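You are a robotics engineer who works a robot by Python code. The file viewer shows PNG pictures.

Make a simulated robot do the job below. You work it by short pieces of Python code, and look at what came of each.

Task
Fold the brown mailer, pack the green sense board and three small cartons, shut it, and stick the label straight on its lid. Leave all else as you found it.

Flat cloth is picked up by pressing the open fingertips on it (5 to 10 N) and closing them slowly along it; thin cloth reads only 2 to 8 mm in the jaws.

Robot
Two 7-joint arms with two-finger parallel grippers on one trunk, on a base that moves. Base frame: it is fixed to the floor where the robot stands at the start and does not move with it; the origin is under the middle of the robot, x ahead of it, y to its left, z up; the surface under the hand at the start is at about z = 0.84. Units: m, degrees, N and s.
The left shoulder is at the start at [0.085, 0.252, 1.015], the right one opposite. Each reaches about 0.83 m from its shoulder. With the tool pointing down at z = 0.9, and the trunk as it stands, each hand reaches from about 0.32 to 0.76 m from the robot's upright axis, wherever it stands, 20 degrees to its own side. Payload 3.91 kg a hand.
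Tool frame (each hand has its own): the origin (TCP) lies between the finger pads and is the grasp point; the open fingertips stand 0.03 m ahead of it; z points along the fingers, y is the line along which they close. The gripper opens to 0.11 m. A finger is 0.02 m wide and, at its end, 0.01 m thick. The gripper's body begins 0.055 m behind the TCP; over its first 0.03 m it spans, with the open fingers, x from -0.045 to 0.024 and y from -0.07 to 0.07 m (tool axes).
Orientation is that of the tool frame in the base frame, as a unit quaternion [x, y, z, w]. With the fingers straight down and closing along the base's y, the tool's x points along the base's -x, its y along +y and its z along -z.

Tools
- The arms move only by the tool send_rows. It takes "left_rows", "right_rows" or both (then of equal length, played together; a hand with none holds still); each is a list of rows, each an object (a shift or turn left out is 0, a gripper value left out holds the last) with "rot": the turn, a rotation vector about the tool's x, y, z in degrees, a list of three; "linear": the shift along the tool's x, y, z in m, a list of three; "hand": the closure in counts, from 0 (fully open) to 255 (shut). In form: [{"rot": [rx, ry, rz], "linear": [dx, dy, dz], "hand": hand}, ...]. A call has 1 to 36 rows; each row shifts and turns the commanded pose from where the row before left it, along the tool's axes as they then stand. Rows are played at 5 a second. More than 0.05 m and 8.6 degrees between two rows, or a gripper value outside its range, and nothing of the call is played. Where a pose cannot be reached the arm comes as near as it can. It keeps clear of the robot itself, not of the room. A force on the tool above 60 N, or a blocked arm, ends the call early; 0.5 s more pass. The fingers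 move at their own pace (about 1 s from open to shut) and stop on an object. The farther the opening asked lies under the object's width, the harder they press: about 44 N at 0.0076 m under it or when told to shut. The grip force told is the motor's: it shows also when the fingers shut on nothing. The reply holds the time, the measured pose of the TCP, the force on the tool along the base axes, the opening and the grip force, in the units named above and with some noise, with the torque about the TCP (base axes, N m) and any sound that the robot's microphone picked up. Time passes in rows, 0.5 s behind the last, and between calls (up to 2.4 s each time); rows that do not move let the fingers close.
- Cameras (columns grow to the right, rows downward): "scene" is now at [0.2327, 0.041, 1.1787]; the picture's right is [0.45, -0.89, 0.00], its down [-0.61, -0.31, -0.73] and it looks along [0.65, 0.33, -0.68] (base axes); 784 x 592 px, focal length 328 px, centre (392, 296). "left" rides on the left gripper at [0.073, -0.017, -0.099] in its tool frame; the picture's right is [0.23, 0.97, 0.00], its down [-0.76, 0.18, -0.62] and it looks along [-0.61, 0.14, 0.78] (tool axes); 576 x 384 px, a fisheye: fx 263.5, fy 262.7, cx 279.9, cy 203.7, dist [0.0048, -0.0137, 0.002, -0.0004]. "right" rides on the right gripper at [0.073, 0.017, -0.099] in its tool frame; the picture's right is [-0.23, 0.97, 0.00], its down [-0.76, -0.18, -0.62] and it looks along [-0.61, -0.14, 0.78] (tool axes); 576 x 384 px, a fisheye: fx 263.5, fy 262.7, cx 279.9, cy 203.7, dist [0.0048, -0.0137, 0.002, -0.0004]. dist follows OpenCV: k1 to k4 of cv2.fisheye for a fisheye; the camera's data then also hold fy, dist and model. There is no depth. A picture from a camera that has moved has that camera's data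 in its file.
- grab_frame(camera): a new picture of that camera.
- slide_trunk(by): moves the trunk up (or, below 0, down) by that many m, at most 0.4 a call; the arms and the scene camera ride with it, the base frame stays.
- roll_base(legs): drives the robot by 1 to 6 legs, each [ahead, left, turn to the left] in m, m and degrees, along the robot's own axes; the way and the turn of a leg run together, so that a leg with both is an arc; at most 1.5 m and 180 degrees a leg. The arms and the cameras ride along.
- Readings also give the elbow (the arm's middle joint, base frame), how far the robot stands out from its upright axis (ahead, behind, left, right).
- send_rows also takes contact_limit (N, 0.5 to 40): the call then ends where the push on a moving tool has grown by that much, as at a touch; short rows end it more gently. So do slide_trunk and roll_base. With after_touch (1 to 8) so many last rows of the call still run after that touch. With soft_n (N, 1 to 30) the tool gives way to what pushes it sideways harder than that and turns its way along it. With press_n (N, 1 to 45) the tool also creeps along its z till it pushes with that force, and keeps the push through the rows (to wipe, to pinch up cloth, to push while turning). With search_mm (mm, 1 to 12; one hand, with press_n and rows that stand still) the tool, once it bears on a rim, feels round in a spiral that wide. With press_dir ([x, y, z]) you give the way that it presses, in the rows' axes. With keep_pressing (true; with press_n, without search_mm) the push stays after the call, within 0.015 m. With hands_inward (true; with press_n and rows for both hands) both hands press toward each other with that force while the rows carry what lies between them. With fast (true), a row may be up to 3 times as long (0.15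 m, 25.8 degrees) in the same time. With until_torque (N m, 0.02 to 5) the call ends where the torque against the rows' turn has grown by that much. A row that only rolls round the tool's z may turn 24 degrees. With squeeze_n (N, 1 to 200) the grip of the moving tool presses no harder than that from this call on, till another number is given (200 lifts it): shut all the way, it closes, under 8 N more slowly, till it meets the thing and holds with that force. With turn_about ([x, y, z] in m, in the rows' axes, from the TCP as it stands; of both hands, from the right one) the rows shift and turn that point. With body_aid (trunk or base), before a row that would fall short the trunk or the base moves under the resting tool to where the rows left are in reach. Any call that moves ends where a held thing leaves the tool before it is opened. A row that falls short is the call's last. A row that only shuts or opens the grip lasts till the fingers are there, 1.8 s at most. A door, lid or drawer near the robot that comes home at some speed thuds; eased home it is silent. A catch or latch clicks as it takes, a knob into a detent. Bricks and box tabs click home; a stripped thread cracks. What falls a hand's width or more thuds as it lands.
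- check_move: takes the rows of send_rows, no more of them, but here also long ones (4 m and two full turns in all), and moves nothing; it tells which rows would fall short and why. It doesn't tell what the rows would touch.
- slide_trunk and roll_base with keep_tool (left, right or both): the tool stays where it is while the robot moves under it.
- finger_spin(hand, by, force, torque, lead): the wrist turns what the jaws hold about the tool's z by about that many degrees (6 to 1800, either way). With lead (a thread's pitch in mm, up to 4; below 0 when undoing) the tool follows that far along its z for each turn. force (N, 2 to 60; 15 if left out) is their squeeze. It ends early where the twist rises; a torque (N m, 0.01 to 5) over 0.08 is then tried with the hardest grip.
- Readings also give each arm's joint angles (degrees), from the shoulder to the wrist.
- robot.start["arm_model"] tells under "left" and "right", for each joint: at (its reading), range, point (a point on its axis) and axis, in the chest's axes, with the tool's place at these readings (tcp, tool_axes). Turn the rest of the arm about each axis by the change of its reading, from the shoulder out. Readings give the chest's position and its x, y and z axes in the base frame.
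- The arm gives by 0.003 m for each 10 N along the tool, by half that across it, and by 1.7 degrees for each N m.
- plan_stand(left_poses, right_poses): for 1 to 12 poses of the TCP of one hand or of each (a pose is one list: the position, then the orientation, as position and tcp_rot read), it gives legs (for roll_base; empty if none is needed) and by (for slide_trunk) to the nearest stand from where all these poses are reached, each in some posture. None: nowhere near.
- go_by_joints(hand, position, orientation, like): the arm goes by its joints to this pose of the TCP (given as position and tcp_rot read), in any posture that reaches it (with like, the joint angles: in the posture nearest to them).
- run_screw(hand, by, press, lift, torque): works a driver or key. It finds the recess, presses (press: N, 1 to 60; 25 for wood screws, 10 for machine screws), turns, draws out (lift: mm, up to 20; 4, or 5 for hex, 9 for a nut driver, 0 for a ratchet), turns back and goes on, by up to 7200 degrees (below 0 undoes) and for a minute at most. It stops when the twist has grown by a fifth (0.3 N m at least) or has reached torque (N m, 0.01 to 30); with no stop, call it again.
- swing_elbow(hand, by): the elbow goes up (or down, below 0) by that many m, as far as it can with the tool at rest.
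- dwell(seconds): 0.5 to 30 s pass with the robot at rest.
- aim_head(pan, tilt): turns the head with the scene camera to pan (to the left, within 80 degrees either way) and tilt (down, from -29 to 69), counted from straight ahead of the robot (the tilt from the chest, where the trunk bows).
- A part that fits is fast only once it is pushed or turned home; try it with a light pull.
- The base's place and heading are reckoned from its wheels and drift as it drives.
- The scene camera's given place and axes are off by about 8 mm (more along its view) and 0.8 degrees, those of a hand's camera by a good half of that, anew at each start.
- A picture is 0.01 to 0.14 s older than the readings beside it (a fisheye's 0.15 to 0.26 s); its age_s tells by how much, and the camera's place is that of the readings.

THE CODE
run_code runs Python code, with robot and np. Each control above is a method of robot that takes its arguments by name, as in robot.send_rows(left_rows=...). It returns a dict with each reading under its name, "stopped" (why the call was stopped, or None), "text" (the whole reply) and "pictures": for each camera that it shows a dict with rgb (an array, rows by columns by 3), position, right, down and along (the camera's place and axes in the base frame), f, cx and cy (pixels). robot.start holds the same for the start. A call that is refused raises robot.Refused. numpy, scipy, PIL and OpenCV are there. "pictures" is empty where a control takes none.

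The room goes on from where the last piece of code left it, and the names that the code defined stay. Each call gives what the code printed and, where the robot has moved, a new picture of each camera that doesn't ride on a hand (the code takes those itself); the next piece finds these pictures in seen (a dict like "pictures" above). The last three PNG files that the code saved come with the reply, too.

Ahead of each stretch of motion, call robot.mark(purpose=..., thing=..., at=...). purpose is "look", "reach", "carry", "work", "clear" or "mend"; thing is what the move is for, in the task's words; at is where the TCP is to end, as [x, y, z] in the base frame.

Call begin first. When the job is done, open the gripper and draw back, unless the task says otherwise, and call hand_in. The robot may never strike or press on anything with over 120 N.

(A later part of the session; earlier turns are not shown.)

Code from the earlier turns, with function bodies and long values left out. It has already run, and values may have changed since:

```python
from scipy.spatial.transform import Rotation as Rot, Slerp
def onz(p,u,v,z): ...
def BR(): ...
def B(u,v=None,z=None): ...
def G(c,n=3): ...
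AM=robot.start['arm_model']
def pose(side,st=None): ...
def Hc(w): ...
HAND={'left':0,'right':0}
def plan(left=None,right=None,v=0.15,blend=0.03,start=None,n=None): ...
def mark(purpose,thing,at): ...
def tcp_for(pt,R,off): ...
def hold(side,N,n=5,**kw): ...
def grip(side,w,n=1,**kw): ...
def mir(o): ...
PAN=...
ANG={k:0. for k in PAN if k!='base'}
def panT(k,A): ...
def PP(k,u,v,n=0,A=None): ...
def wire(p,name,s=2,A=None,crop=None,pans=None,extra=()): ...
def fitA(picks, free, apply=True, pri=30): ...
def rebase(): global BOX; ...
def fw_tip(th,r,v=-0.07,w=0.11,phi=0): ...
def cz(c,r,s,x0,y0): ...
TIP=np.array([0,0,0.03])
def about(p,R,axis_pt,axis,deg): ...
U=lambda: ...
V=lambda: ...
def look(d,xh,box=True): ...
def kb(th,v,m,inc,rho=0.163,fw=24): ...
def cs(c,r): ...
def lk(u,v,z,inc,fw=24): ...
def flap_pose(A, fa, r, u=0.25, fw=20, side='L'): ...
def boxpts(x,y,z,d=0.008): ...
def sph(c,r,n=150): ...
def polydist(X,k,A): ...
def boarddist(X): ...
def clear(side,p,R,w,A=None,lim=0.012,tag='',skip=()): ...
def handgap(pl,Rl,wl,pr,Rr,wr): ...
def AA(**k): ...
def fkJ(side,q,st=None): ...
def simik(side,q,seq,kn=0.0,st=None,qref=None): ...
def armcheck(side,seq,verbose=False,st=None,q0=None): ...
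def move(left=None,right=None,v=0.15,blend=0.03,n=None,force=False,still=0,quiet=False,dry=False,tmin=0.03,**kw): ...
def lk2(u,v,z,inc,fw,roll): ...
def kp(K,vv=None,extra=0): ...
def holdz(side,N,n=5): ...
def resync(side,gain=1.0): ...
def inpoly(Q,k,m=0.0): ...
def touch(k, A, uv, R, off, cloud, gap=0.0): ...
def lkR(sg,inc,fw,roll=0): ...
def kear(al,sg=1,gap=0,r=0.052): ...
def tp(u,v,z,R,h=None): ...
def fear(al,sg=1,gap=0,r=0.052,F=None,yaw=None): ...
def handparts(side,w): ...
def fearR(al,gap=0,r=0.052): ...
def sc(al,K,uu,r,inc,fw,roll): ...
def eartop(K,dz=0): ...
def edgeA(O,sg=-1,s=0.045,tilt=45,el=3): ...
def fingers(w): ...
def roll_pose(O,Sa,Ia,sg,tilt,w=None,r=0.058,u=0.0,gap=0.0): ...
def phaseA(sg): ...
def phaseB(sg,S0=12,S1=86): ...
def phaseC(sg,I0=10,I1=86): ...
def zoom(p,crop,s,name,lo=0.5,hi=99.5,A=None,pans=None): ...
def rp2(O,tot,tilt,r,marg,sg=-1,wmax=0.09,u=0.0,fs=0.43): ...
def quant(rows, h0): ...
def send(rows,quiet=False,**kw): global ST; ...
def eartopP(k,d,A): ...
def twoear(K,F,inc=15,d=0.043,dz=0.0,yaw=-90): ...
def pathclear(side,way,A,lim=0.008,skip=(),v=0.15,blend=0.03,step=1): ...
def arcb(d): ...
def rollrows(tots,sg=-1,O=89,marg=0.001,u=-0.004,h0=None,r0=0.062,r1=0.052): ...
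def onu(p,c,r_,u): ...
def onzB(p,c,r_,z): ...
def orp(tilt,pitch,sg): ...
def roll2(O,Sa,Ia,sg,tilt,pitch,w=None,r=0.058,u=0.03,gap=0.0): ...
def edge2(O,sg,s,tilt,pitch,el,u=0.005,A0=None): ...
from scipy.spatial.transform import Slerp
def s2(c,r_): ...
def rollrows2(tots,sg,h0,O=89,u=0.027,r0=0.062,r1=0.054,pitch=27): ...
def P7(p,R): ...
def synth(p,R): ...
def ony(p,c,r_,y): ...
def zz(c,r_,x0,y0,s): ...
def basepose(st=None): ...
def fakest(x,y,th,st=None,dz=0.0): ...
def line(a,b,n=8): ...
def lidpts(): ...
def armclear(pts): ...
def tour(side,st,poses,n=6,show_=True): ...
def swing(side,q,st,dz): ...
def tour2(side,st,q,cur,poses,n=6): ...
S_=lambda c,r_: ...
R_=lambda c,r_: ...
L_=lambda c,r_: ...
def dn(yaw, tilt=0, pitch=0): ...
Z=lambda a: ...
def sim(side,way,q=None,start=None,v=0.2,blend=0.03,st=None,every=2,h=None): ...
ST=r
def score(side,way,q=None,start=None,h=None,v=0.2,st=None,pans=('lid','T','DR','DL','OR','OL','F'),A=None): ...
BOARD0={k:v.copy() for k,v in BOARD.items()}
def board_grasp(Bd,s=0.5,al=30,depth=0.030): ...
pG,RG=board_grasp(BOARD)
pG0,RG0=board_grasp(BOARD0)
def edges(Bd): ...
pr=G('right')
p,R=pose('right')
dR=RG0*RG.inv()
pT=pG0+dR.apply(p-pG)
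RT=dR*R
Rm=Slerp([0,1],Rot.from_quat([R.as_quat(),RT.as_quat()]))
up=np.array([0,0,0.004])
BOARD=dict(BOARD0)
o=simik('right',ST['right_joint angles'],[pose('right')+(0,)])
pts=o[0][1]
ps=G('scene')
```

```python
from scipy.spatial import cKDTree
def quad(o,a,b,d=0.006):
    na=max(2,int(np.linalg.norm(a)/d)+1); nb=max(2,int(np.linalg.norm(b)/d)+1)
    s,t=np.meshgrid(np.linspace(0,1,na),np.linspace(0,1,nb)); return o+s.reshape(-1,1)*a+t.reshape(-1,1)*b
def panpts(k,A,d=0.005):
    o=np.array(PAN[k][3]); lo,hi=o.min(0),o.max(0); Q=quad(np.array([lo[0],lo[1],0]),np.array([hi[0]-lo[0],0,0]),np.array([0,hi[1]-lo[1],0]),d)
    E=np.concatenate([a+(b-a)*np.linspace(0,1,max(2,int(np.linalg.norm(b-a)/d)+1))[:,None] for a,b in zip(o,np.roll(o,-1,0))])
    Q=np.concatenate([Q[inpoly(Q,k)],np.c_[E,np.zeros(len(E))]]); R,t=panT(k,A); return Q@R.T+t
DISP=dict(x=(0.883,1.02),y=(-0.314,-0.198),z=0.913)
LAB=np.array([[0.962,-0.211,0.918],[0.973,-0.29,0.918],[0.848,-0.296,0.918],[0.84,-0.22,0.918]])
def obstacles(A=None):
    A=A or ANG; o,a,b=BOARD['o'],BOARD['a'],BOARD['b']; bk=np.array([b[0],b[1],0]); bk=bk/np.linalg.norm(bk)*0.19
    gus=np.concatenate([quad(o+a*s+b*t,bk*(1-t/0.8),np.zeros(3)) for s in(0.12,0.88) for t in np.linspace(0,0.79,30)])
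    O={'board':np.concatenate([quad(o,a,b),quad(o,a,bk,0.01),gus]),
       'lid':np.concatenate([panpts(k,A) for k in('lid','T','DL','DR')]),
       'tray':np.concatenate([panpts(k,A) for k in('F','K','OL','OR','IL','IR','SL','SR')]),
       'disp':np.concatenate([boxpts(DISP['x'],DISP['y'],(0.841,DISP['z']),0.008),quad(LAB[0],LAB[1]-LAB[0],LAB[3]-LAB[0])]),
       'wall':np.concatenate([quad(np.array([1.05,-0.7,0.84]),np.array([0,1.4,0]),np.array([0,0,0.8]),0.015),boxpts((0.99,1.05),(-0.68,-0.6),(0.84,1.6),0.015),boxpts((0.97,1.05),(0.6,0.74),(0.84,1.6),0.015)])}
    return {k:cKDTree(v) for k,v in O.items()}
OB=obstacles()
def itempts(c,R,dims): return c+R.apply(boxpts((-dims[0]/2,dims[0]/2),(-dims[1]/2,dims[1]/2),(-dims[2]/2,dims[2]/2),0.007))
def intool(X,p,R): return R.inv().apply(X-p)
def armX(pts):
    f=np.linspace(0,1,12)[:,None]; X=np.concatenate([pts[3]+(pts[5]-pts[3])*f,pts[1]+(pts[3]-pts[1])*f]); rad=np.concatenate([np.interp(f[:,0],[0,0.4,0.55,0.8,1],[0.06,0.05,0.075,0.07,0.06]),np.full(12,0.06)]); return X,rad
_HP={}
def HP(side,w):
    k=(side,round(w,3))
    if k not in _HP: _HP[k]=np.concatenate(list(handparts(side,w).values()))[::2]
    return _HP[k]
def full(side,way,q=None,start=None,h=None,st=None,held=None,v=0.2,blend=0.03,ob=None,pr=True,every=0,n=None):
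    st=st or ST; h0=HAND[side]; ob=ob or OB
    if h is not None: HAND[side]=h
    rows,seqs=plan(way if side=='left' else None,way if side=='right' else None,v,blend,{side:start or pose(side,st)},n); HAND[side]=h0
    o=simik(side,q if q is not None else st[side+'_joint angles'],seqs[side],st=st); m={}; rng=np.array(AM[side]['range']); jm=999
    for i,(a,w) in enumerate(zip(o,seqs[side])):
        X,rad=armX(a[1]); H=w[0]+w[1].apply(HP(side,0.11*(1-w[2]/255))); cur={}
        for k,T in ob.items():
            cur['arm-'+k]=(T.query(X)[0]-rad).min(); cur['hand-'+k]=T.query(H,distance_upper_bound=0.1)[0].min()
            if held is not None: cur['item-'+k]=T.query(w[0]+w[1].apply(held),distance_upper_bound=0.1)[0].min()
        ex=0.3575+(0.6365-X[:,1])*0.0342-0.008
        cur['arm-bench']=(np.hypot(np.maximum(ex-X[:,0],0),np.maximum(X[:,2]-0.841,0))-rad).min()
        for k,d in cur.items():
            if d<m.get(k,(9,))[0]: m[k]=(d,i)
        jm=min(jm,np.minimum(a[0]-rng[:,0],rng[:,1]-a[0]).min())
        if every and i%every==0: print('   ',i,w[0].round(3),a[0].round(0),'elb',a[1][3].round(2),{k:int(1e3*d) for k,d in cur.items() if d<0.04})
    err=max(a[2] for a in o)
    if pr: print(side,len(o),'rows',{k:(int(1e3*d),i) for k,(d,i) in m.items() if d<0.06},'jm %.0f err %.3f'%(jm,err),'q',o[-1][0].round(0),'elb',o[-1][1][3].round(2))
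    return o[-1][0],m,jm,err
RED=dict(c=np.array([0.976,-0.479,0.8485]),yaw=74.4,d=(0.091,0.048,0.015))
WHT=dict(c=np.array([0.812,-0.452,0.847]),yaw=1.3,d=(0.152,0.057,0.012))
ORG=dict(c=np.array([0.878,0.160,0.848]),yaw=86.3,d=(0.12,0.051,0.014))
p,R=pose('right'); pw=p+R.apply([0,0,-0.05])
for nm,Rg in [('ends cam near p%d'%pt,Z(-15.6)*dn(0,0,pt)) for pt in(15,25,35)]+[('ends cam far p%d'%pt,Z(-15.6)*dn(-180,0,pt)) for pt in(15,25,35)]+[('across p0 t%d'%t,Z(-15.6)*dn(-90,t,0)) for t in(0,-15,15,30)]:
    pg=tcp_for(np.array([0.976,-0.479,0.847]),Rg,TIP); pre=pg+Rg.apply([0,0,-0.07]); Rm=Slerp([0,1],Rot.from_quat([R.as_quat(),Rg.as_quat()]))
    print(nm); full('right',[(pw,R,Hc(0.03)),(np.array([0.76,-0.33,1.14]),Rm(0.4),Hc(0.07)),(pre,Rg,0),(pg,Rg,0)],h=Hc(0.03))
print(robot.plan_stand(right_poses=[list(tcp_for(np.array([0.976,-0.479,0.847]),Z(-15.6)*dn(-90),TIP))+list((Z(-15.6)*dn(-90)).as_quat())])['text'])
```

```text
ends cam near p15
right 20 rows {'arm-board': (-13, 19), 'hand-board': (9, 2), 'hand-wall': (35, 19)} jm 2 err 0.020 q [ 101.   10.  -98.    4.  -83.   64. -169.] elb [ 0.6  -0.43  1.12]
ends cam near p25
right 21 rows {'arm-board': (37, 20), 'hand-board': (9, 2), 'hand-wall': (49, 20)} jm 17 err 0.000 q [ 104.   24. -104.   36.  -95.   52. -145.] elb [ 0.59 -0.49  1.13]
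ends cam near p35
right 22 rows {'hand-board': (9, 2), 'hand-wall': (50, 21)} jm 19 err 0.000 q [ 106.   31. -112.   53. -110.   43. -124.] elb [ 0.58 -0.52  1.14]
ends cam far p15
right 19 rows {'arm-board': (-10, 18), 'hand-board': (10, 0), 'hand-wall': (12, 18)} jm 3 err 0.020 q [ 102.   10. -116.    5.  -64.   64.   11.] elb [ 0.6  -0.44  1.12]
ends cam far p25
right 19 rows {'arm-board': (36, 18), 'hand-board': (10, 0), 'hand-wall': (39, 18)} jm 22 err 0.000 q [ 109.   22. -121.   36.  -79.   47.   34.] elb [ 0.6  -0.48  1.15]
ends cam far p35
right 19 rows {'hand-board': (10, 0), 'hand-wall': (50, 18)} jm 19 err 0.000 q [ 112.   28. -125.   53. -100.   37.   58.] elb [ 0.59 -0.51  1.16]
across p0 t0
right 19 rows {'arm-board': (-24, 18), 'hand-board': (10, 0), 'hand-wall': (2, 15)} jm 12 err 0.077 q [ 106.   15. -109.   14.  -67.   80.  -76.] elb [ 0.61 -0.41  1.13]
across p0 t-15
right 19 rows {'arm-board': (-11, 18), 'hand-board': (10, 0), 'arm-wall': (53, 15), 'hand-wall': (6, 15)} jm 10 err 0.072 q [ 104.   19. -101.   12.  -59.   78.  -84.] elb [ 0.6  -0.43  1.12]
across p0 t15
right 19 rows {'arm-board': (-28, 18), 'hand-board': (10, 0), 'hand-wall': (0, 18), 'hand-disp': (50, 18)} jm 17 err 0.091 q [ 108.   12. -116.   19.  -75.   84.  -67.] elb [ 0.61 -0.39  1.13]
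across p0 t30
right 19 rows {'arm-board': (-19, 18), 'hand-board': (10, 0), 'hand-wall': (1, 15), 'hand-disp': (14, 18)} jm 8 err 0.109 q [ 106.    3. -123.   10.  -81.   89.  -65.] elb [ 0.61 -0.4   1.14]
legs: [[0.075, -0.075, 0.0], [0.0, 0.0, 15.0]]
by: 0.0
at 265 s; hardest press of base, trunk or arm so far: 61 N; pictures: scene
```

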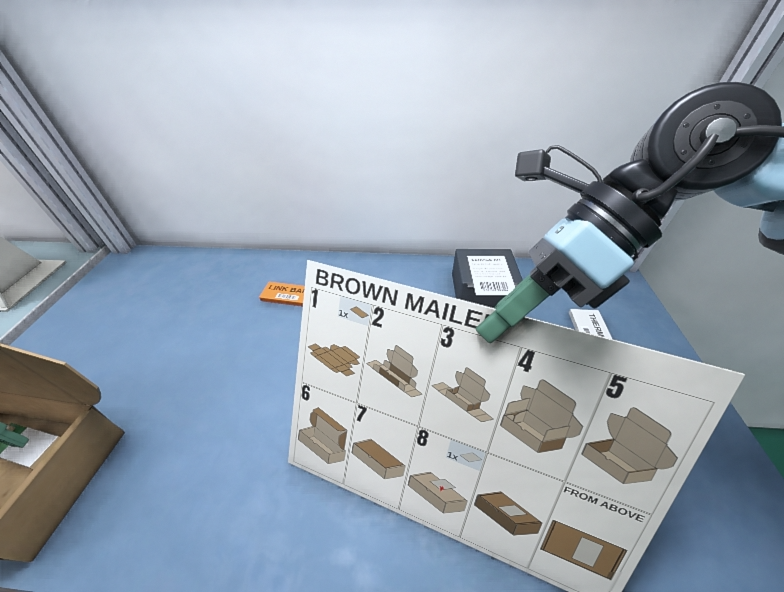

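```python
def nullscan(side,q,w,st):
    rng=np.array(AM[side]['range']); o=simik(side,q,[w]*4,st=st)[-1]
    if o[2]>0.002: return []
    out=[(o[0],o[1])]
    for sg in(1,-1):
        q=o[0].copy(); n0=None
        for i in range(30):
            n=np.linalg.svd(fkJ(side,q,st)[3])[2][-1]
            n=n*(sg if n0 is None else np.sign(n@n0)); n0=n; q2=q+n*8
            if (q2>rng[:,1]).any() or (q2<rng[:,0]).any(): break
            a=simik(side,q2,[w],st=st)[0]; q=a[0]; out.append((q,a[1]))
    return out
def armd(pts,ob=None):
    X,rad=armX(pts); return min((T.query(X)[0]-rad).min() for T in (ob or OB).values())
def bestpost(side,q,w,st):
    L=nullscan(side,q,w,st)
    if not L: return None
    d=[armd(a[1]) for a in L]; i=int(np.argmax(d)); return round(d[0],3),round(d[i],3),L[i][0].round(0),L[i][1][3].round(2)
qr=np.array(ST['right_joint angles'])
for (x,y,th,dz) in [(0.22,-0.13,1,0),(0.22,-0.05,1,0),(0.22,0.0,1,0),(0.22,0.05,1,0),(0.22,0.1,1,0),(0.22,0.05,1,0.07),(0.22,0.1,1,0.07),(0.21,0.0,20,0),(0.21,-0.1,30,0),(0.21,0.0,20,0.07)]:
    st=fakest(x,y,th,dz=dz); print((x,y,th,dz))
    for pt in(0,20):
        Rw=dn(-180,0,pt); print('   white p',pt,bestpost('right',qr,(tcp_for(np.array([0.80,-0.452,0.844]),Rw,TIP),Rw),st))
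    for t in(15,30):
        Rb=BR()*dn(-90,-t,0); print('   box t',t,bestpost('right',qr,(tcp_for(B(-0.02,-0.01,0.02),Rb,TIP),Rb),st))
```

```text
(0.22, -0.13, 1, 0)
   white p 0 (np.float64(0.091), np.float64(0.092), array([ 109.,   43., -105.,   76.,  -88.,   72.,   33.]), array([ 0.54, -0.59,  1.16]))
   white p 20 (np.float64(0.072), np.float64(0.078), array([  79.,   52.,  -65.,   96., -123.,   74.,   42.]), array([ 0.47, -0.63,  1.07]))
   box t 15 None
   box t 30 None
(0.22, -0.05, 1, 0)
   white p 0 (np.float64(0.067), np.float64(0.068), array([ 127.,   40., -142.,   70.,  -61.,   56.,   16.]), array([ 0.54, -0.5 ,  1.22]))
   white p 20 (np.float64(0.051), np.float64(0.055), array([  72.,   57.,  -55.,   91., -120.,   72.,   29.]), array([ 0.44, -0.57,  1.06]))
   box t 15 None
   box t 30 None
(0.22, 0.0, 1, 0)
   white p 0 (np.float64(0.048), np.float64(0.053), array([ 127.,   41., -146.,   64.,  -55.,   56.,    7.]), array([ 0.54, -0.46,  1.22]))
   white p 20 (np.float64(0.032), np.float64(0.037), array([  78.,   63.,  -64.,   86., -113.,   65.,   23.]), array([ 0.43, -0.54,  1.09]))
   box t 15 None
   box t 30 None
(0.22, 0.05, 1, 0)
   white p 0 (np.float64(0.017), np.float64(0.026), array([ 124.,   44., -145.,   56.,  -52.,   59.,   -2.]), array([ 0.53, -0.42,  1.21]))
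   white p 20 (np.float64(0.012), np.float64(0.017), array([  77.,   64.,  -62.,   80., -108.,   64.,   14.]), array([ 0.42, -0.49,  1.09]))
   box t 15 None
   box t 30 None
(0.22, 0.1, 1, 0)
   white p 0 (np.float64(-0.015), np.float64(0.002), array([ 119.,   44., -144.,   44.,  -48.,   63.,  -12.]), array([ 0.53, -0.37,  1.19]))
   white p 20 (np.float64(-0.009), np.float64(-0.004), array([  72.,   64.,  -53.,   71., -107.,   65.,    4.]), array([ 0.42, -0.44,  1.09]))
   box t 15 None
   box t 30 None
(0.22, 0.05, 1, 0.07)
   white p 0 (np.float64(0.024), np.float64(0.037), array([ 113.,   40., -144.,   47.,  -47.,   54.,   -7.]), array([ 0.54, -0.4 ,  1.23]))
   white p 20 (np.float64(0.012), np.float64(0.015), array([ 120.,   52., -147.,   73.,  -70.,   26.,   12.]), array([ 0.5 , -0.45,  1.26]))
   box t 15 None
   box t 30 None
(0.22, 0.1, 1, 0.07)
   white p 0 (np.float64(-0.001), np.float64(0.011), array([ 106.,   39., -142.,   31.,  -41.,   60.,  -19.]), array([ 0.54, -0.35,  1.2 ]))
   white p 20 (np.float64(-0.009), np.float64(-0.004), array([ 116.,   54., -143.,   64.,  -57.,   29.,   -5.]), array([ 0.49, -0.41,  1.24]))
   box t 15 None
   box t 30 None
(0.21, 0.0, 20, 0)
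   white p 0 (np.float64(0.059), np.float64(0.061), array([ 140.,   80., -145.,   82.,  -81.,   64.,   17.]), array([ 0.52, -0.5 ,  1.19]))
   white p 20 (np.float64(0.034), np.float64(0.041), array([-16., 127., -27.,  99., -42.,   7.,   3.]), array([ 0.57, -0.43,  1.31]))
   box t 15 None
   box t 30 None
(0.21, -0.1, 30, 0)
   white p 0 (np.float64(0.082), np.float64(0.102), array([-17., 132., -29.,  99., -27.,  26.,   1.]), array([ 0.64, -0.44,  1.33]))
   white p 20 (np.float64(0.067), np.float64(0.068), array([  -9.,  130.,  -37.,  114., -161.,    7.,  130.]), array([ 0.62, -0.47,  1.34]))
   box t 15 None
   box t 30 None
(0.21, 0.0, 20, 0.07)
   white p 0 (np.float64(0.068), np.float64(0.071), array([ 124.,   74., -143.,   75.,  -73.,   51.,   14.]), array([ 0.56, -0.48,  1.25]))
   white p 20 (np.float64(0.036), np.float64(0.037), array([ 131.,   88., -146.,   92., -105.,   35.,   34.]), array([ 0.49, -0.52,  1.24]))
   box t 15 None
   box t 30 None
at 265 s; hardest press of base, trunk or arm so far: 61 N; pictures: none, as the robot has not moved
```

```python
def P7_(p,R): return [float(a) for a in list(p)+list(R.as_quat())]
Rw=dn(-180,0,0); Rb=BR()*dn(-90,-30,0)
print(ST['stands out'])
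print(robot.plan_stand(right_poses=[P7_(tcp_for(np.array([0.80,-0.452,0.844]),Rw,TIP),Rw),P7_(tcp_for(B(-0.02,-0.01,0.02),Rb,TIP),Rb)])['text'])
print(robot.plan_stand(right_poses=[P7_(tcp_for(B(-0.02,-0.01,0.02),Rb,TIP),Rb)])['text'])
rs=np.random.RandomState(0)
def multi(side,w,st,n=12):
    rng=np.array(AM[side]['range']); best=None
    for i in range(n):
        q=rng[:,0]+(rng[:,1]-rng[:,0])*rs.uniform(0.1,0.9,7); o=simik(side,q,[w]*5,st=st)[-1]
        if o[2]<0.002 and o[3]<1:
            d=armd(o[1])
            if best is None or d>best[0]: best=(round(d,3),o[0].round(0),o[1][3].round(2))
    return best
for (x,y,th,dz) in [(0.21,0.0,20,0),(0.2,0.0,35,0),(0.2,0.0,50,0),(0.2,-0.1,50,0),(0.2,0.1,20,0),(0.2,0.2,10,0),(0.15,0.3,0,0)]:
    st=fakest(x,y,th,dz=dz); print((x,y,th,dz),multi('right',(tcp_for(B(-0.02,-0.01,0.02),Rb,TIP),Rb),st))
```

```text
[0.517, 0.28, 0.636, 0.527]
legs: [[0.0, 0.15, 0.0], [0.0, 0.0, 30.0]]
by: -0.1
legs: [[-0.075, 0.3, 0.0]]
by: 0.0
(0.21, 0.0, 20, 0) None
(0.2, 0.0, 35, 0) (np.float64(0.026), array([ 128.,  -23., -134.,   76.,   92.,  -25., -127.]), array([0.54, 0.11, 1.24]))
(0.2, 0.0, 50, 0) (np.float64(0.044), array([ 44., -23., -26.,  93.,  -6., -93., 170.]), array([0.41, 0.07, 0.91]))
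(0.2, -0.1, 50, 0) (np.float64(0.025), array([  69.,  -18.,  -40.,   62.,   15.,  -78., -172.]), array([0.49, 0.04, 0.99]))
(0.2, 0.1, 20, 0) (np.float64(0.039), array([  50.,  -20.,  -56.,   89., -164.,   91.,   -3.]), array([0.44, 0.06, 0.92]))
(0.2, 0.2, 10, 0) (np.float64(0.037), array([ 43., -14., -59., 105.,  19., -97., 171.]), array([0.4 , 0.08, 0.89]))
(0.15, 0.3, 0, 0) (np.float64(0.04), array([ 144.,  -22., -139.,  110.,    3.,   -7.,  -55.]), array([0.47, 0.19, 1.32]))
at 265 s; hardest press of base, trunk or arm so far: 61 N; pictures: scene
```

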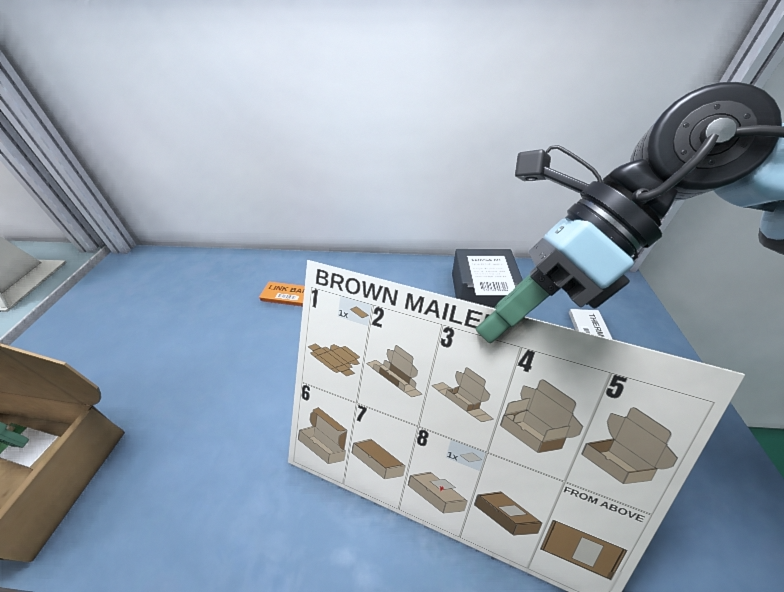

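```python
def SL(Ra,Rb,t): return Slerp([0,1],Rot.from_quat([Ra.as_quat(),Rb.as_quat()]))(t)
p,R=pose('right'); pw=p+R.apply([0,0,-0.05])
Rr=Z(-15.6)*dn(-180,0,30); pr_=tcp_for(np.array([0.976,-0.479,0.848]),Rr,TIP); prer=pr_+np.array([-0.025,0.007,0.07])
wayR=[(p+R.apply([0,0,-0.005]),R,Hc(0.035)),(pw,R,Hc(0.04)),(np.array([0.77,-0.33,1.14]),SL(R,Rr,0.45),Hc(0.08)),(prer,Rr,0)]
q,_,_,_=full('right',wayR,h=Hc(0.03))
q,_,_,_=full('right',[(pr_,Rr,0)],q=q,start=(prer,Rr),h=0)
held=intool(itempts(RED['c'],Z(RED['yaw']),RED['d']),pr_,Rr)
dRz=Z(106.9); Rs=dRz*Rr; ps_=WHT['c']+[0,0,0.0135]+dRz.apply(pr_-RED['c'])
q,_,_,_=full('right',[(pr_+[-0.01,0,0.04],Rr),((pr_+ps_)/2+[0,0,0.04],SL(Rr,Rs,0.5)),(ps_+[0,0,0.025],Rs),(ps_,Rs)],q=q,start=(pr_,Rr),h=Hc(0.091),held=held)
Rw=Z(1.3)*dn(-180); pwh=tcp_for(np.array([0.812,-0.452,0.8435]),Rw,TIP)
q,_,_,_=full('right',[(ps_+[0,-0.005,0.035],Rs,0),(pwh+[0,0,0.045],Rw,Hc(0.085)),(pwh,Rw)],q=q,start=(ps_,Rs),h=0)
qW=q
# left
pl,Rl=pose('left'); Ro=dn(86.3); po=tcp_for(np.array([0.878,0.16,0.8435]),Ro,TIP); preo=po+[-0.02,0,0.07]
for t1 in(10,20,30):
  for y1 in(0.15,0.18):
    wayL=[(np.array([0.475,y1+0.02,0.99]),dn(88,t1),Hc(0.08)),(np.array([0.63,y1,0.99]),dn(88,t1*0.7)),(preo,Ro),(po,Ro)]
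    print(t1,y1,end=' '); full('left',wayL)
```

```text
right 17 rows {'hand-board': (13, 0)} jm 20 err 0.000 q [ 123.   32. -127.   64.  -93.   46.   55.] elb [ 0.57 -0.54  1.22]
right 3 rows {'arm-board': (56, 2), 'hand-wall': (49, 2)} jm 20 err 0.000 q [ 111.   26. -124.   46.  -88.   41.   46.] elb [ 0.59 -0.5   1.16]
right 18 rows {'hand-wall': (54, 0), 'item-wall': (41, 0)} jm 21 err 0.000 q [ 104.   48. -100.   62.  -56.   68.  -87.] elb [ 0.52 -0.61  1.14]
right 16 rows {} jm 25 err 0.000 q [ 118.   39. -122.   73.  -76.   64.   29.] elb [ 0.56 -0.57  1.19]
10 0.15 left 21 rows {'arm-lid': (49, 2), 'hand-lid': (26, 4), 'hand-tray': (25, 1), 'hand-board': (43, 11)} jm 0 err 0.033 q [ 113.   19. -128.   41.  121.  -67.  101.] elb [0.59 0.21 1.17]
10 0.18 left 20 rows {'arm-lid': (22, 10), 'hand-lid': (23, 6), 'hand-tray': (25, 1)} jm 0 err 0.017 q [ 112.   20. -122.   41.  115.  -69.  102.] elb [0.59 0.21 1.16]
20 0.15 left 21 rows {'arm-lid': (37, 11), 'hand-lid': (24, 5), 'hand-tray': (25, 1), 'hand-board': (55, 11)} jm 1 err 0.033 q [ 114.   18. -131.   41.  123.  -66.  101.] elb [0.59 0.21 1.17]
20 0.18 left 20 rows {'arm-lid': (-4, 10), 'hand-lid': (12, 6), 'hand-tray': (25, 1)} jm 0 err 0.000 q [ 108.   22. -110.   41.  104.  -73.  104.] elb [0.59 0.22 1.15]
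30 0.15 left 21 rows {'arm-lid': (-3, 11), 'hand-lid': (16, 8), 'hand-tray': (25, 1)} jm 0 err 0.000 q [ 109.   21. -113.   41.  106.  -72.  103.] elb [0.59 0.22 1.15]
30 0.18 left 20 rows {'arm-lid': (-13, 10), 'hand-lid': (3, 6), 'hand-tray': (25, 1)} jm 4 err 0.000 q [ 109.   21. -113.   41.  106.  -72.  103.] elb [0.59 0.22 1.15]
at 265 s; hardest press of base, trunk or arm so far: 61 N; pictures: none, as the robot has not moved
```

```python
print(ST['left_joint angles'],ST['left_elbow'])
preo=po+[-0.015,0,0.08]
for t1 in(0,10,20):
  for z1,z2_ in((1.03,1.06),(1.06,1.12),(1.1,1.16)):
    wayL=[(np.array([0.48,0.26,z1]),dn(88,t1+5),Hc(0.08)),(np.array([0.64,0.17,z2_]),dn(88,t1)),(np.array([0.79,0.16,z2_-0.05]),dn(88,t1*0.5)),(preo,Ro)]
    print(t1,z1,z2_,end=' '); full('left',wayL,blend=0.06)
```

```text
[127.2, 114.0, -104.7, 123.0, 101.9, -90.5, 96.7] [0.1634, 0.4368, 1.144]
0 1.03 1.06 left 18 rows {'arm-lid': (21, 14), 'hand-lid': (21, 4), 'hand-tray': (30, 0)} jm 3 err 0.000 q [ 113.   29. -100.   55.   96.  -83.  111.] elb [0.57 0.26 1.18]
0 1.06 1.12 left 20 rows {'arm-lid': (25, 16), 'hand-lid': (23, 5), 'hand-tray': (32, 0)} jm 5 err 0.000 q [112.  29. -98.  55.  94. -84. 111.] elb [0.57 0.26 1.18]
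0 1.1 1.16 left 22 rows {'arm-lid': (25, 18), 'hand-lid': (27, 3), 'hand-tray': (33, 0)} jm 6 err 0.000 q [111.  29. -96.  55.  93. -84. 111.] elb [0.57 0.26 1.17]
10 1.03 1.06 left 18 rows {'arm-lid': (25, 14), 'hand-lid': (16, 4), 'hand-tray': (30, 0)} jm 7 err 0.000 q [ 115.   29. -104.   55.   99.  -81.  111.] elb [0.57 0.26 1.19]
10 1.06 1.12 left 20 rows {'arm-lid': (29, 16), 'hand-lid': (24, 3), 'hand-tray': (31, 0)} jm 8 err 0.000 q [ 114.   29. -101.   55.   97.  -82.  111.] elb [0.57 0.26 1.18]
10 1.1 1.16 left 22 rows {'arm-lid': (29, 18), 'hand-lid': (26, 4), 'hand-tray': (33, 0)} jm 10 err 0.000 q [113.  29. -99.  55.  95. -83. 111.] elb [0.57 0.26 1.18]
20 1.03 1.06 left 18 rows {'arm-lid': (21, 10), 'hand-lid': (8, 4), 'hand-tray': (30, 0)} jm 11 err 0.000 q [ 117.   28. -109.   55.  103.  -79.  110.] elb [0.57 0.26 1.2 ]
20 1.06 1.12 left 20 rows {'arm-lid': (34, 16), 'hand-lid': (21, 5), 'hand-tray': (31, 0)} jm 12 err 0.000 q [ 115.   29. -106.   55.  100.  -80.  111.] elb [0.57 0.26 1.19]
20 1.1 1.16 left 22 rows {'arm-lid': (33, 18), 'hand-lid': (26, 4), 'hand-tray': (33, 0)} jm 13 err 0.000 q [ 114.   29. -103.   55.   98.  -81.  111.] elb [0.57 0.26 1.19]
at 265 s; hardest press of base, trunk or arm so far: 61 N; pictures: none, as the robot has not moved
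```

```python
p,R=pose('right'); pw=p+R.apply([0,0,-0.055])
mark('clear','instruction board',pw)
grip('right',0.04,quiet=True); resync('right'); 
mark('reach','red carton',pr_)
wayR=[(pw,R,Hc(0.04)),(np.array([0.77,-0.33,1.15]),SL(R,Rr,0.45),Hc(0.08)),(prer,Rr,0)]
full('right',wayR)
r=move(right=wayR,v=0.2,force=True)
pr=G('right'); ps=G('scene')
def iedges(I):
    c,R,d=I['c'],Z(I['yaw']),np.array(I['d'])/2; t=[c+R.apply([a*d[0],b*d[1],d[2]]) for a,b in((1,1),(1,-1),(-1,-1),(-1,1))]
    return list(zip(t,t[1:]+t[:1]))+[(a,a-[0,0,2*d[2]]) for a in t]
wire(pr,'r.png',2,pans=[],extra=iedges(RED)+iedges(WHT)+list(zip(LAB,np.roll(LAB,1,0))))
wire(ps,'s.png',2,pans=[],extra=edges(BOARD0)+iedges(RED)+iedges(WHT)); PRr=pr
```

```text
right 18 rows {'hand-board': (16, 1)} jm 20 err 0.000 q [ 123.   32. -127.   64.  -93.   46.   55.] elb [ 0.57 -0.54  1.22]
right p [0.9377, -0.4695, 0.9446] B [ 0.4822 -0.9083  0.1036] F [0.7, -0.5, 0.5] T [-0.01, 0.04, 0.02] w 0.1102 g 0.1 q [121.4, 33.6, -122.9, 64.1, -96.2, 48.4, 55.0]
   >> right joints allow a turn about the tool's z of: [120.0, -220.0] | hardest press of base, trunk or arm so far: 61 N | stops so far: 2, the hardest at 63 N
   err right [ 1.2 -1.5  0.6] mm [-0.3 -0.3  0.1] elbow [0.5714, -0.5422, 1.2088]
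at 270 s; hardest press of base, trunk or arm so far: 61 N; pictures: scene, r.png, s.png
```

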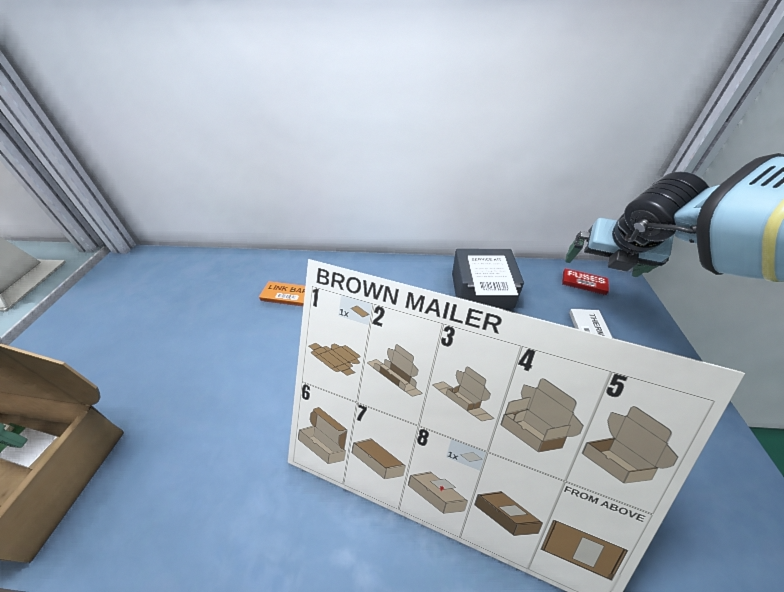

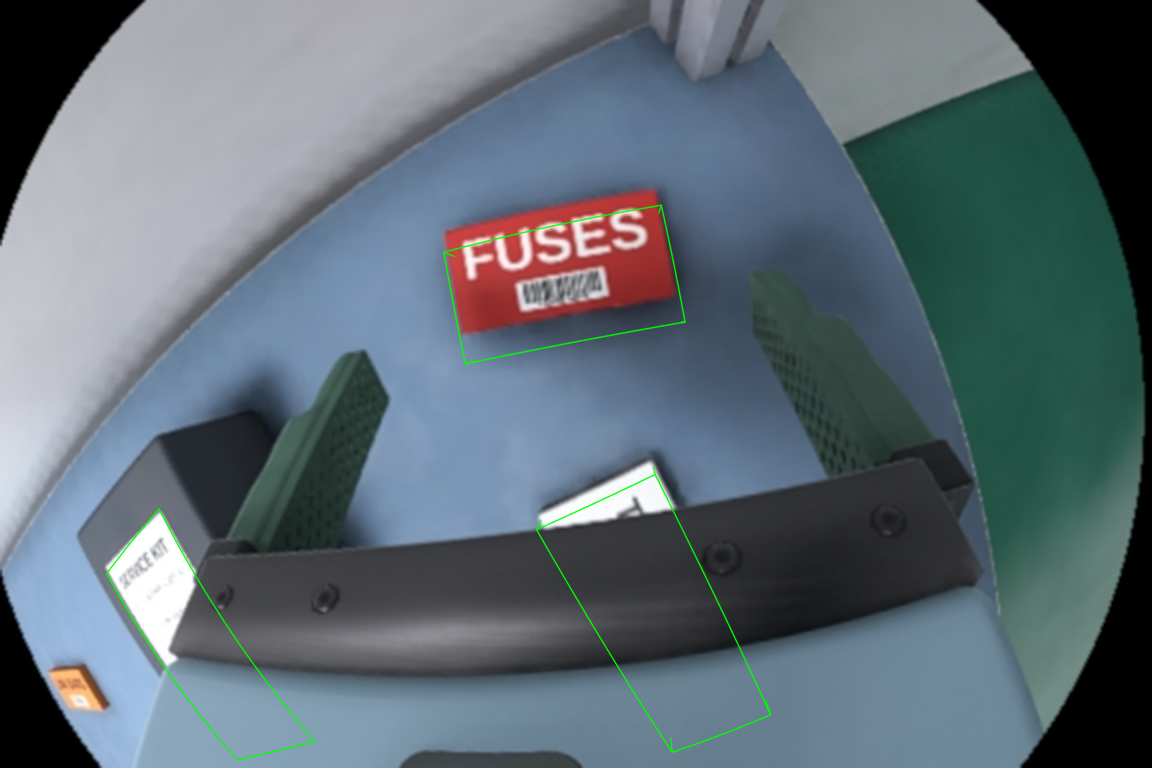

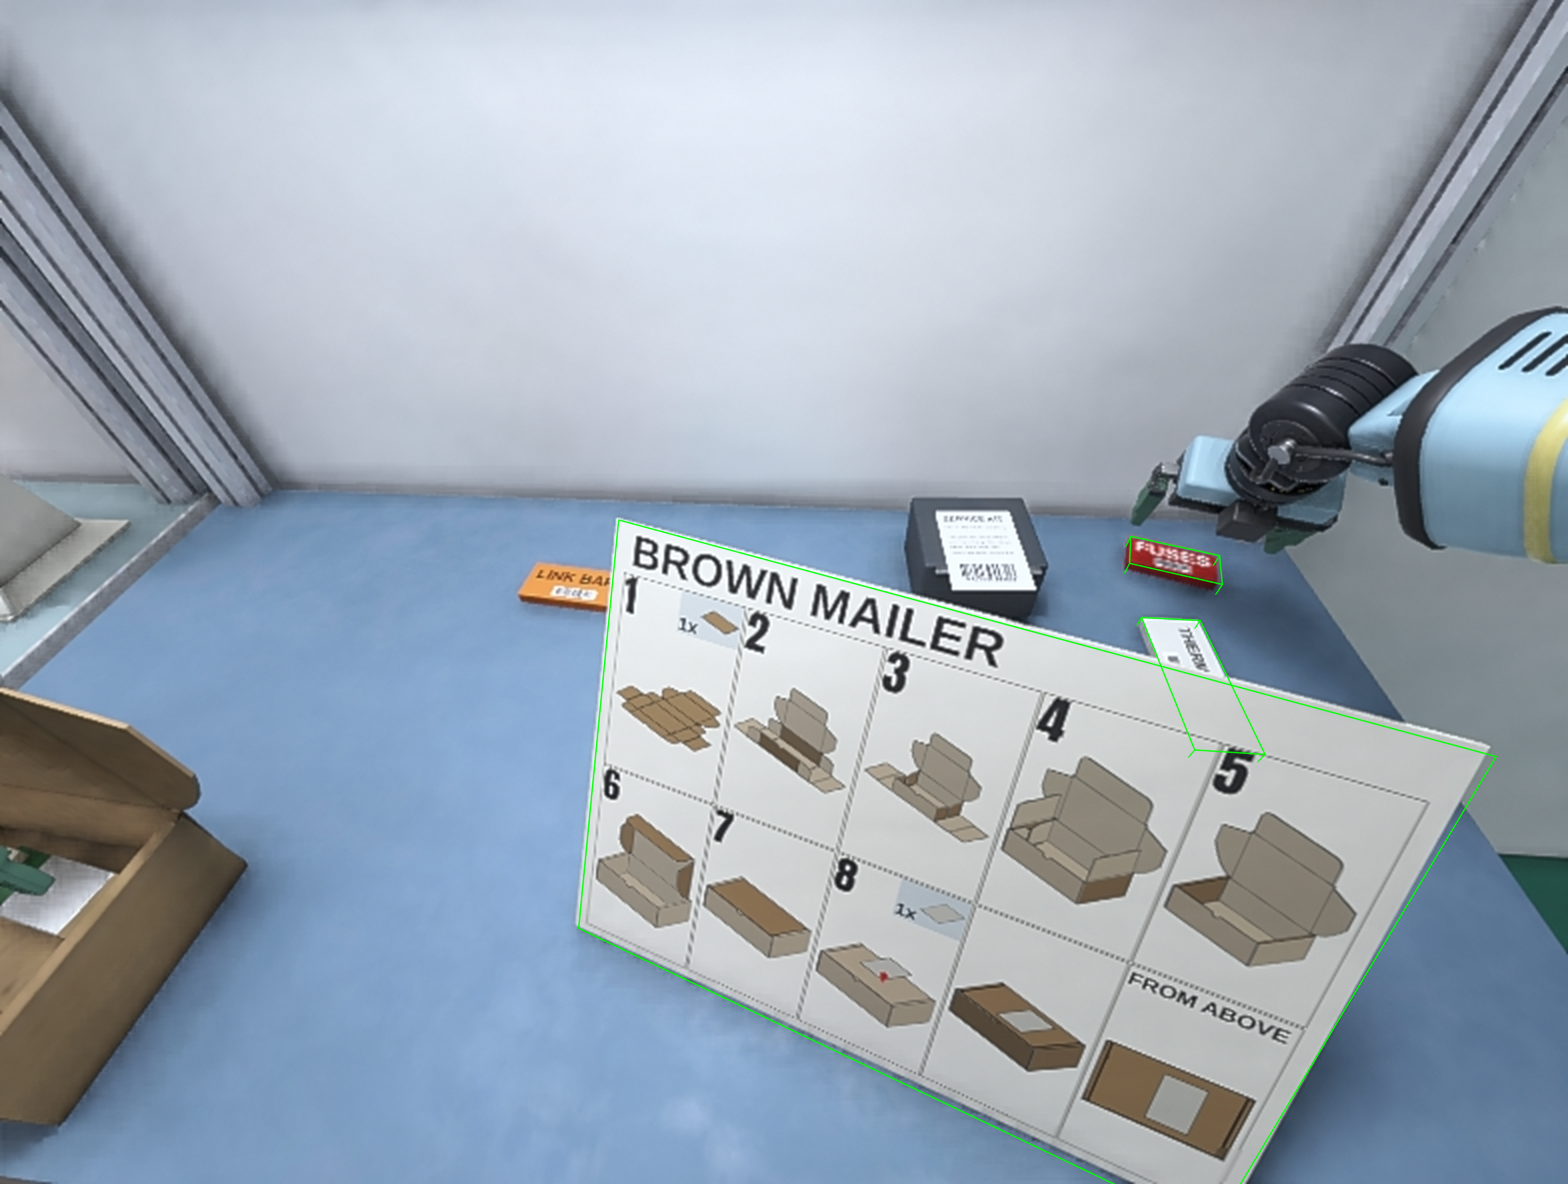

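```python
h2=lambda c,r:((c+0.5)/2-0.5,(r+0.5)/2-0.5)
for z in(0.853,0.856,0.86):
    C=np.array([onz(pr,*h2(*a),z) for a in[(445,232),(656,189),(677,295),(462,335)]])
    print(z,C.mean(0).round(4),[round(float(np.linalg.norm(C[i]-C[(i+1)%4])),4) for i in range(4)],np.degrees(np.arctan2(*(C[0]+C[3]-C[1]-C[2])[1::-1])).round(1))
print([onz(pr,*h2(*a),0.853).round(4) for a in[(540,513),(653,460)]])
zoom(ps,(545,255,625,345),10,'s.png'); zoom(pr,(200,80,360,280),5,'r.png')
```

```text
0.853 [ 0.9855 -0.4819  0.853 ] [0.0895, 0.0446, 0.09, 0.045] 73.7
0.856 [ 0.985 -0.482  0.856] [0.0882, 0.044, 0.0887, 0.0444] 73.7
0.86 [ 0.9843 -0.4822  0.86  ] [0.0865, 0.0431, 0.0871, 0.0435] 73.7
[array([ 0.8934, -0.4269,  0.853 ]), array([ 0.8945, -0.4807,  0.853 ])]
at 270 s; hardest press of base, trunk or arm so far: 61 N; pictures: s.png, r.png
```

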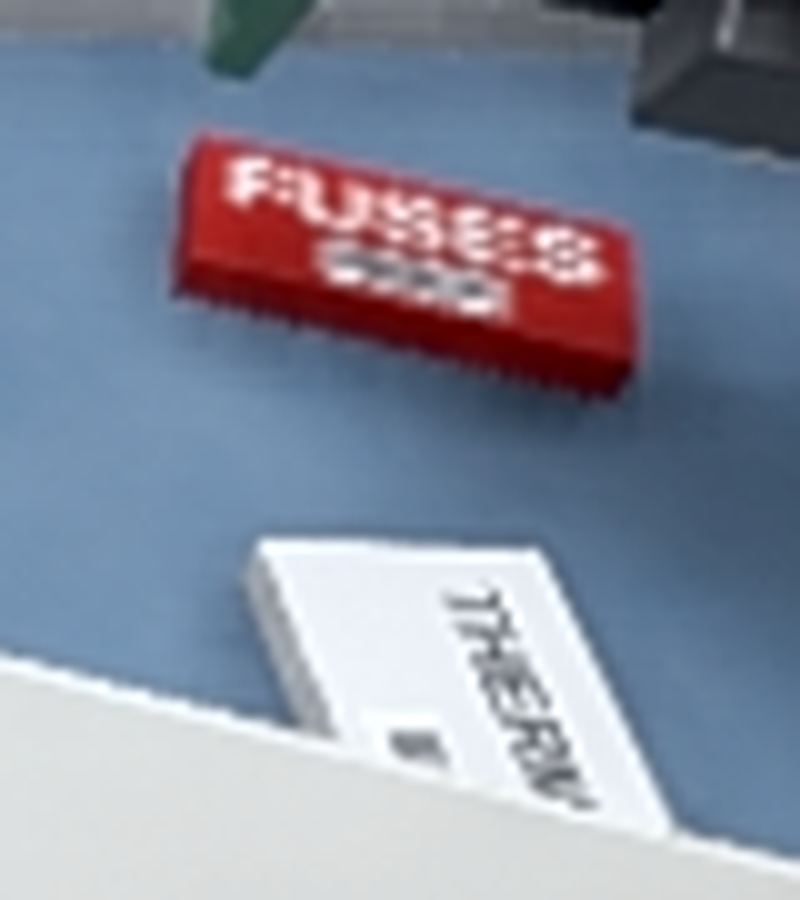

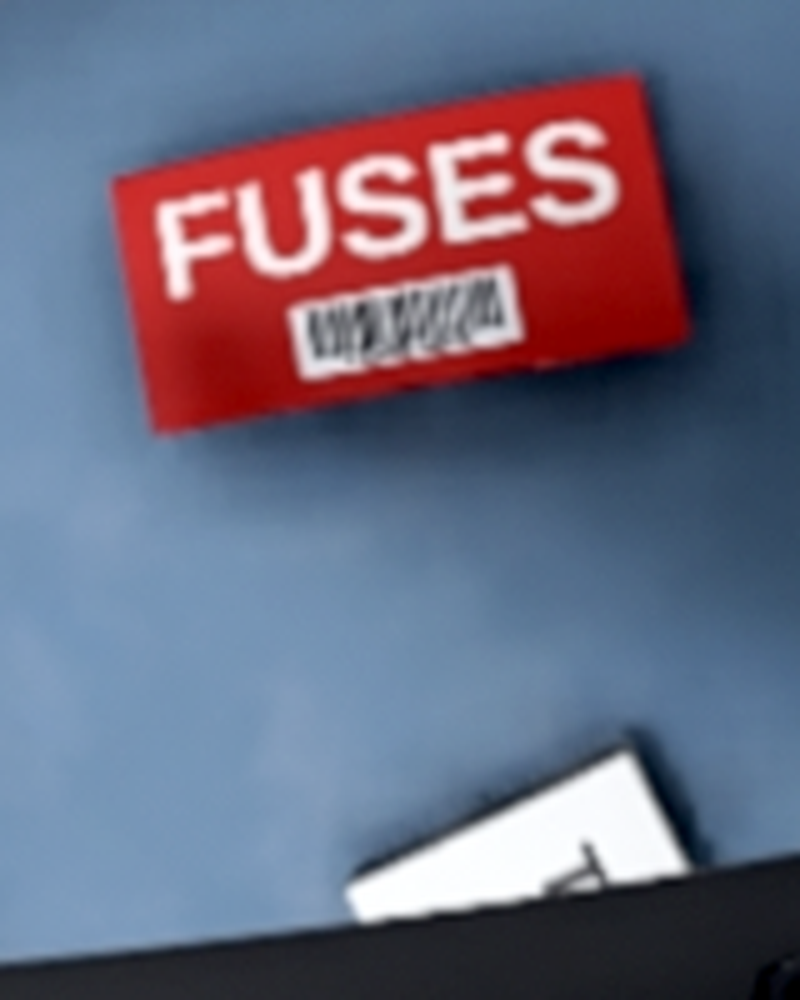

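```python
RED=dict(c=np.array([0.985,-0.482,0.849]),yaw=73.7,d=(0.088,0.044,0.016))
Rr=Z(-16.3)*dn(-180,0,30); pr_=tcp_for(np.array([0.9865,-0.4825,0.8485]),Rr,TIP)
mark('reach','red carton',pr_)
full('right',[(pr_,Rr,0)])
r=move(right=[(pr_+[-0.006,0.002,0.03],Rr,0),(pr_,Rr,0)],v=0.1,blend=0.02)
pr=G('right'); wire(pr,'r.png',2,pans=[],extra=iedges(RED))
```

```text
right 3 rows {'arm-board': (42, 2), 'hand-wall': (38, 2)} jm 25 err 0.000 q [ 108.   24. -119.   39.  -89.   44.   41.] elb [ 0.59 -0.49  1.14]
right p [0.9695, -0.4793, 0.876] B [ 0.5144 -0.9167  0.035 ] F [0.4, -0.4, 0.8] T [0.02, 0.03, 0.0] w 0.1102 g 0.0 q [108.7, 24.9, -118.4, 41.2, -90.1, 43.8, 42.3]
   >> right joints allow a turn about the tool's z of: [130.0, -210.0] | hardest press of base, trunk or arm so far: 61 N | stops so far: 2, the hardest at 63 N
   err right [-2.6 -1.1  1.5] mm [-0.2  0.   0.2] elbow [0.5906, -0.4948, 1.1421]
at 272 s; hardest press of base, trunk or arm so far: 61 N; pictures: scene, r.png
```

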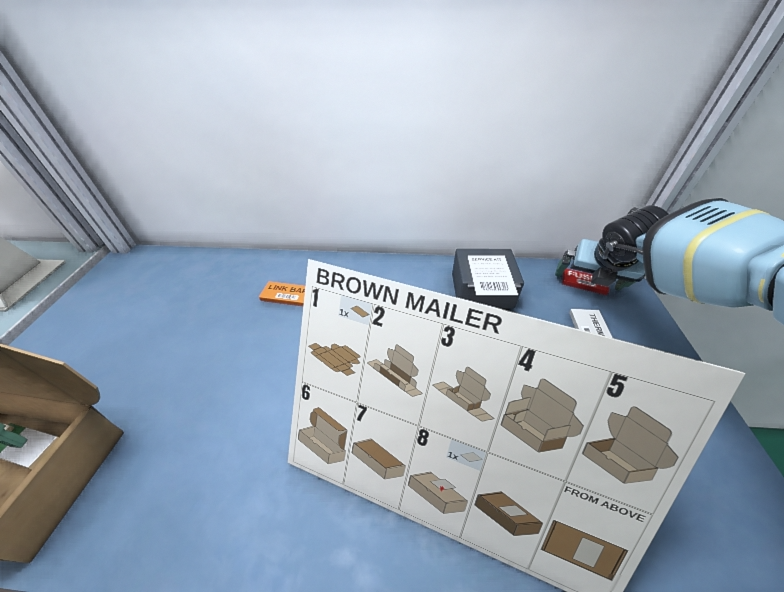

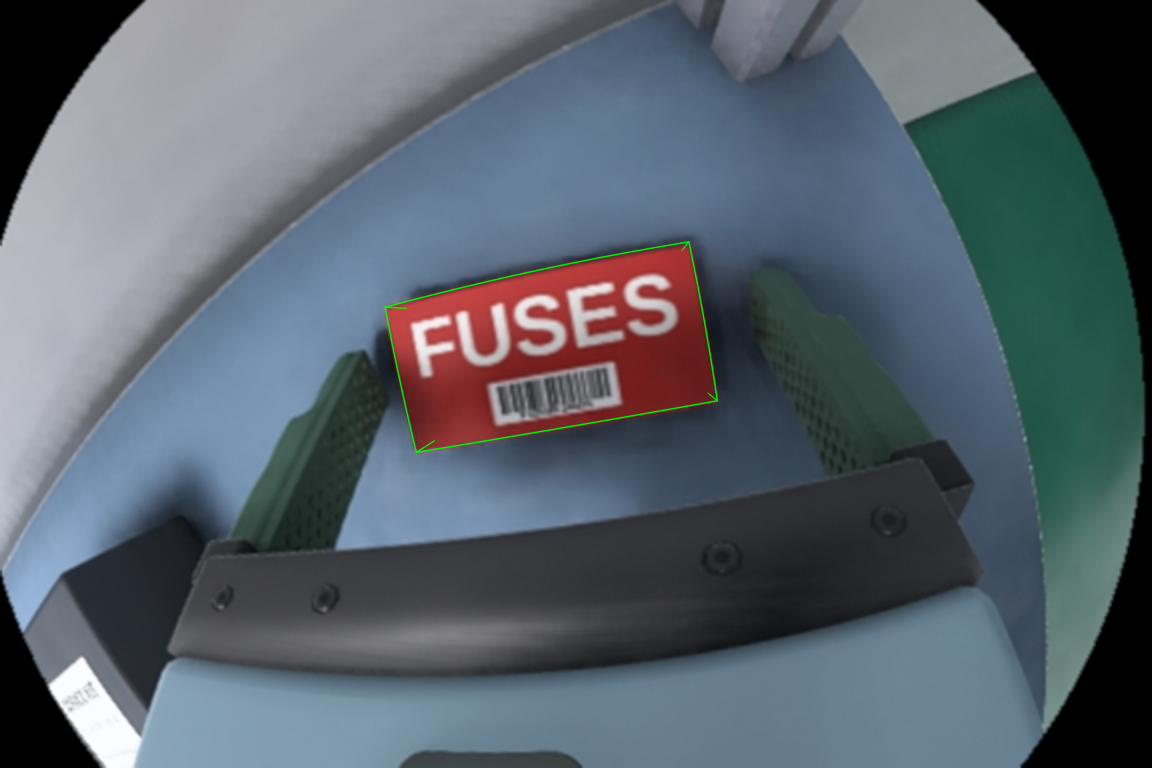

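```python
p,R=pose('right'); d=R.inv().apply(pr_-p+[0,0.001,0])
r=send({'right_rows':[{'linear':[float(a) for a in d]},{'linear':[0,0,0],'hand':255},{'linear':[0,0,0]},{'linear':[0,0,0]}]},squeeze_n=14)
resync('right'); p,R=pose('right'); print(ST['right_width'])
assert 0.08<ST['right_width']<0.095
WHT=dict(c=np.array([0.818,-0.4553,0.847]),yaw=1.3,d=(0.152,0.054,0.012))
held=intool(itempts(RED['c'],Z(RED['yaw']),RED['d']),p,R); cR=intool(RED['c'],p,R)
dRz=Z(107.6); Rs=dRz*R; ps_=WHT['c']+[0,0,0.014]+dRz.apply(p-RED['c'])
mark('carry','red carton',ps_)
way=[(p+[-0.008,0,0.035],R),((p+ps_)/2+[0,0,0.045],SL(R,Rs,0.5)),(ps_+[0,0,0.03],Rs)]
full('right',way,held=held)
r=move(right=way,v=0.17)
pr=G('right'); p,R=pose('right'); wire(pr,'r.png',2,pans=[],extra=iedges(WHT)+list(zip(LAB,np.roll(LAB,1,0)))); PRs=pr
```

```text
right p [0.9723, -0.476, 0.8748] B [ 0.517  -0.9133  0.0338] F [-1.0, 0.2, 0.5] T [-0.03, -0.03, 0.02] w 0.0891 g 13.0 q [108.0, 24.0, -117.9, 39.4, -89.6, 43.8, 41.3]
   >> right joints allow a turn about the tool's z of: [130.0, -210.0] | hardest press of base, trunk or arm so far: 61 N | stops so far: 2, the hardest at 63 N
0.0891
right 17 rows {'arm-board': (49, 0), 'hand-wall': (44, 0), 'item-wall': (33, 0)} jm 28 err 0.000 q [106.  49. -97.  63. -58.  72. -85.] elb [ 0.52 -0.61  1.15]
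right p [0.8186, -0.4674, 0.9155] B [ 0.3631 -0.9111  0.0745] F [0.0, 0.6, -0.9] T [-0.02, 0.02, -0.01] w 0.0891 g 12.8 q [104.2, 48.5, -94.5, 61.8, -58.9, 73.2, -84.7]
   >> right joints allow a turn about the tool's z of: [270.0, -90.0] | hardest press of base, trunk or arm so far: 61 N | stops so far: 2, the hardest at 63 N
   err right [ 2.4  1.9 -1.3] mm [ 0.2  0.1 -0.3] elbow [0.523, -0.6082, 1.1411]
at 279 s; hardest press of base, trunk or arm so far: 61 N; pictures: scene, r.png
```

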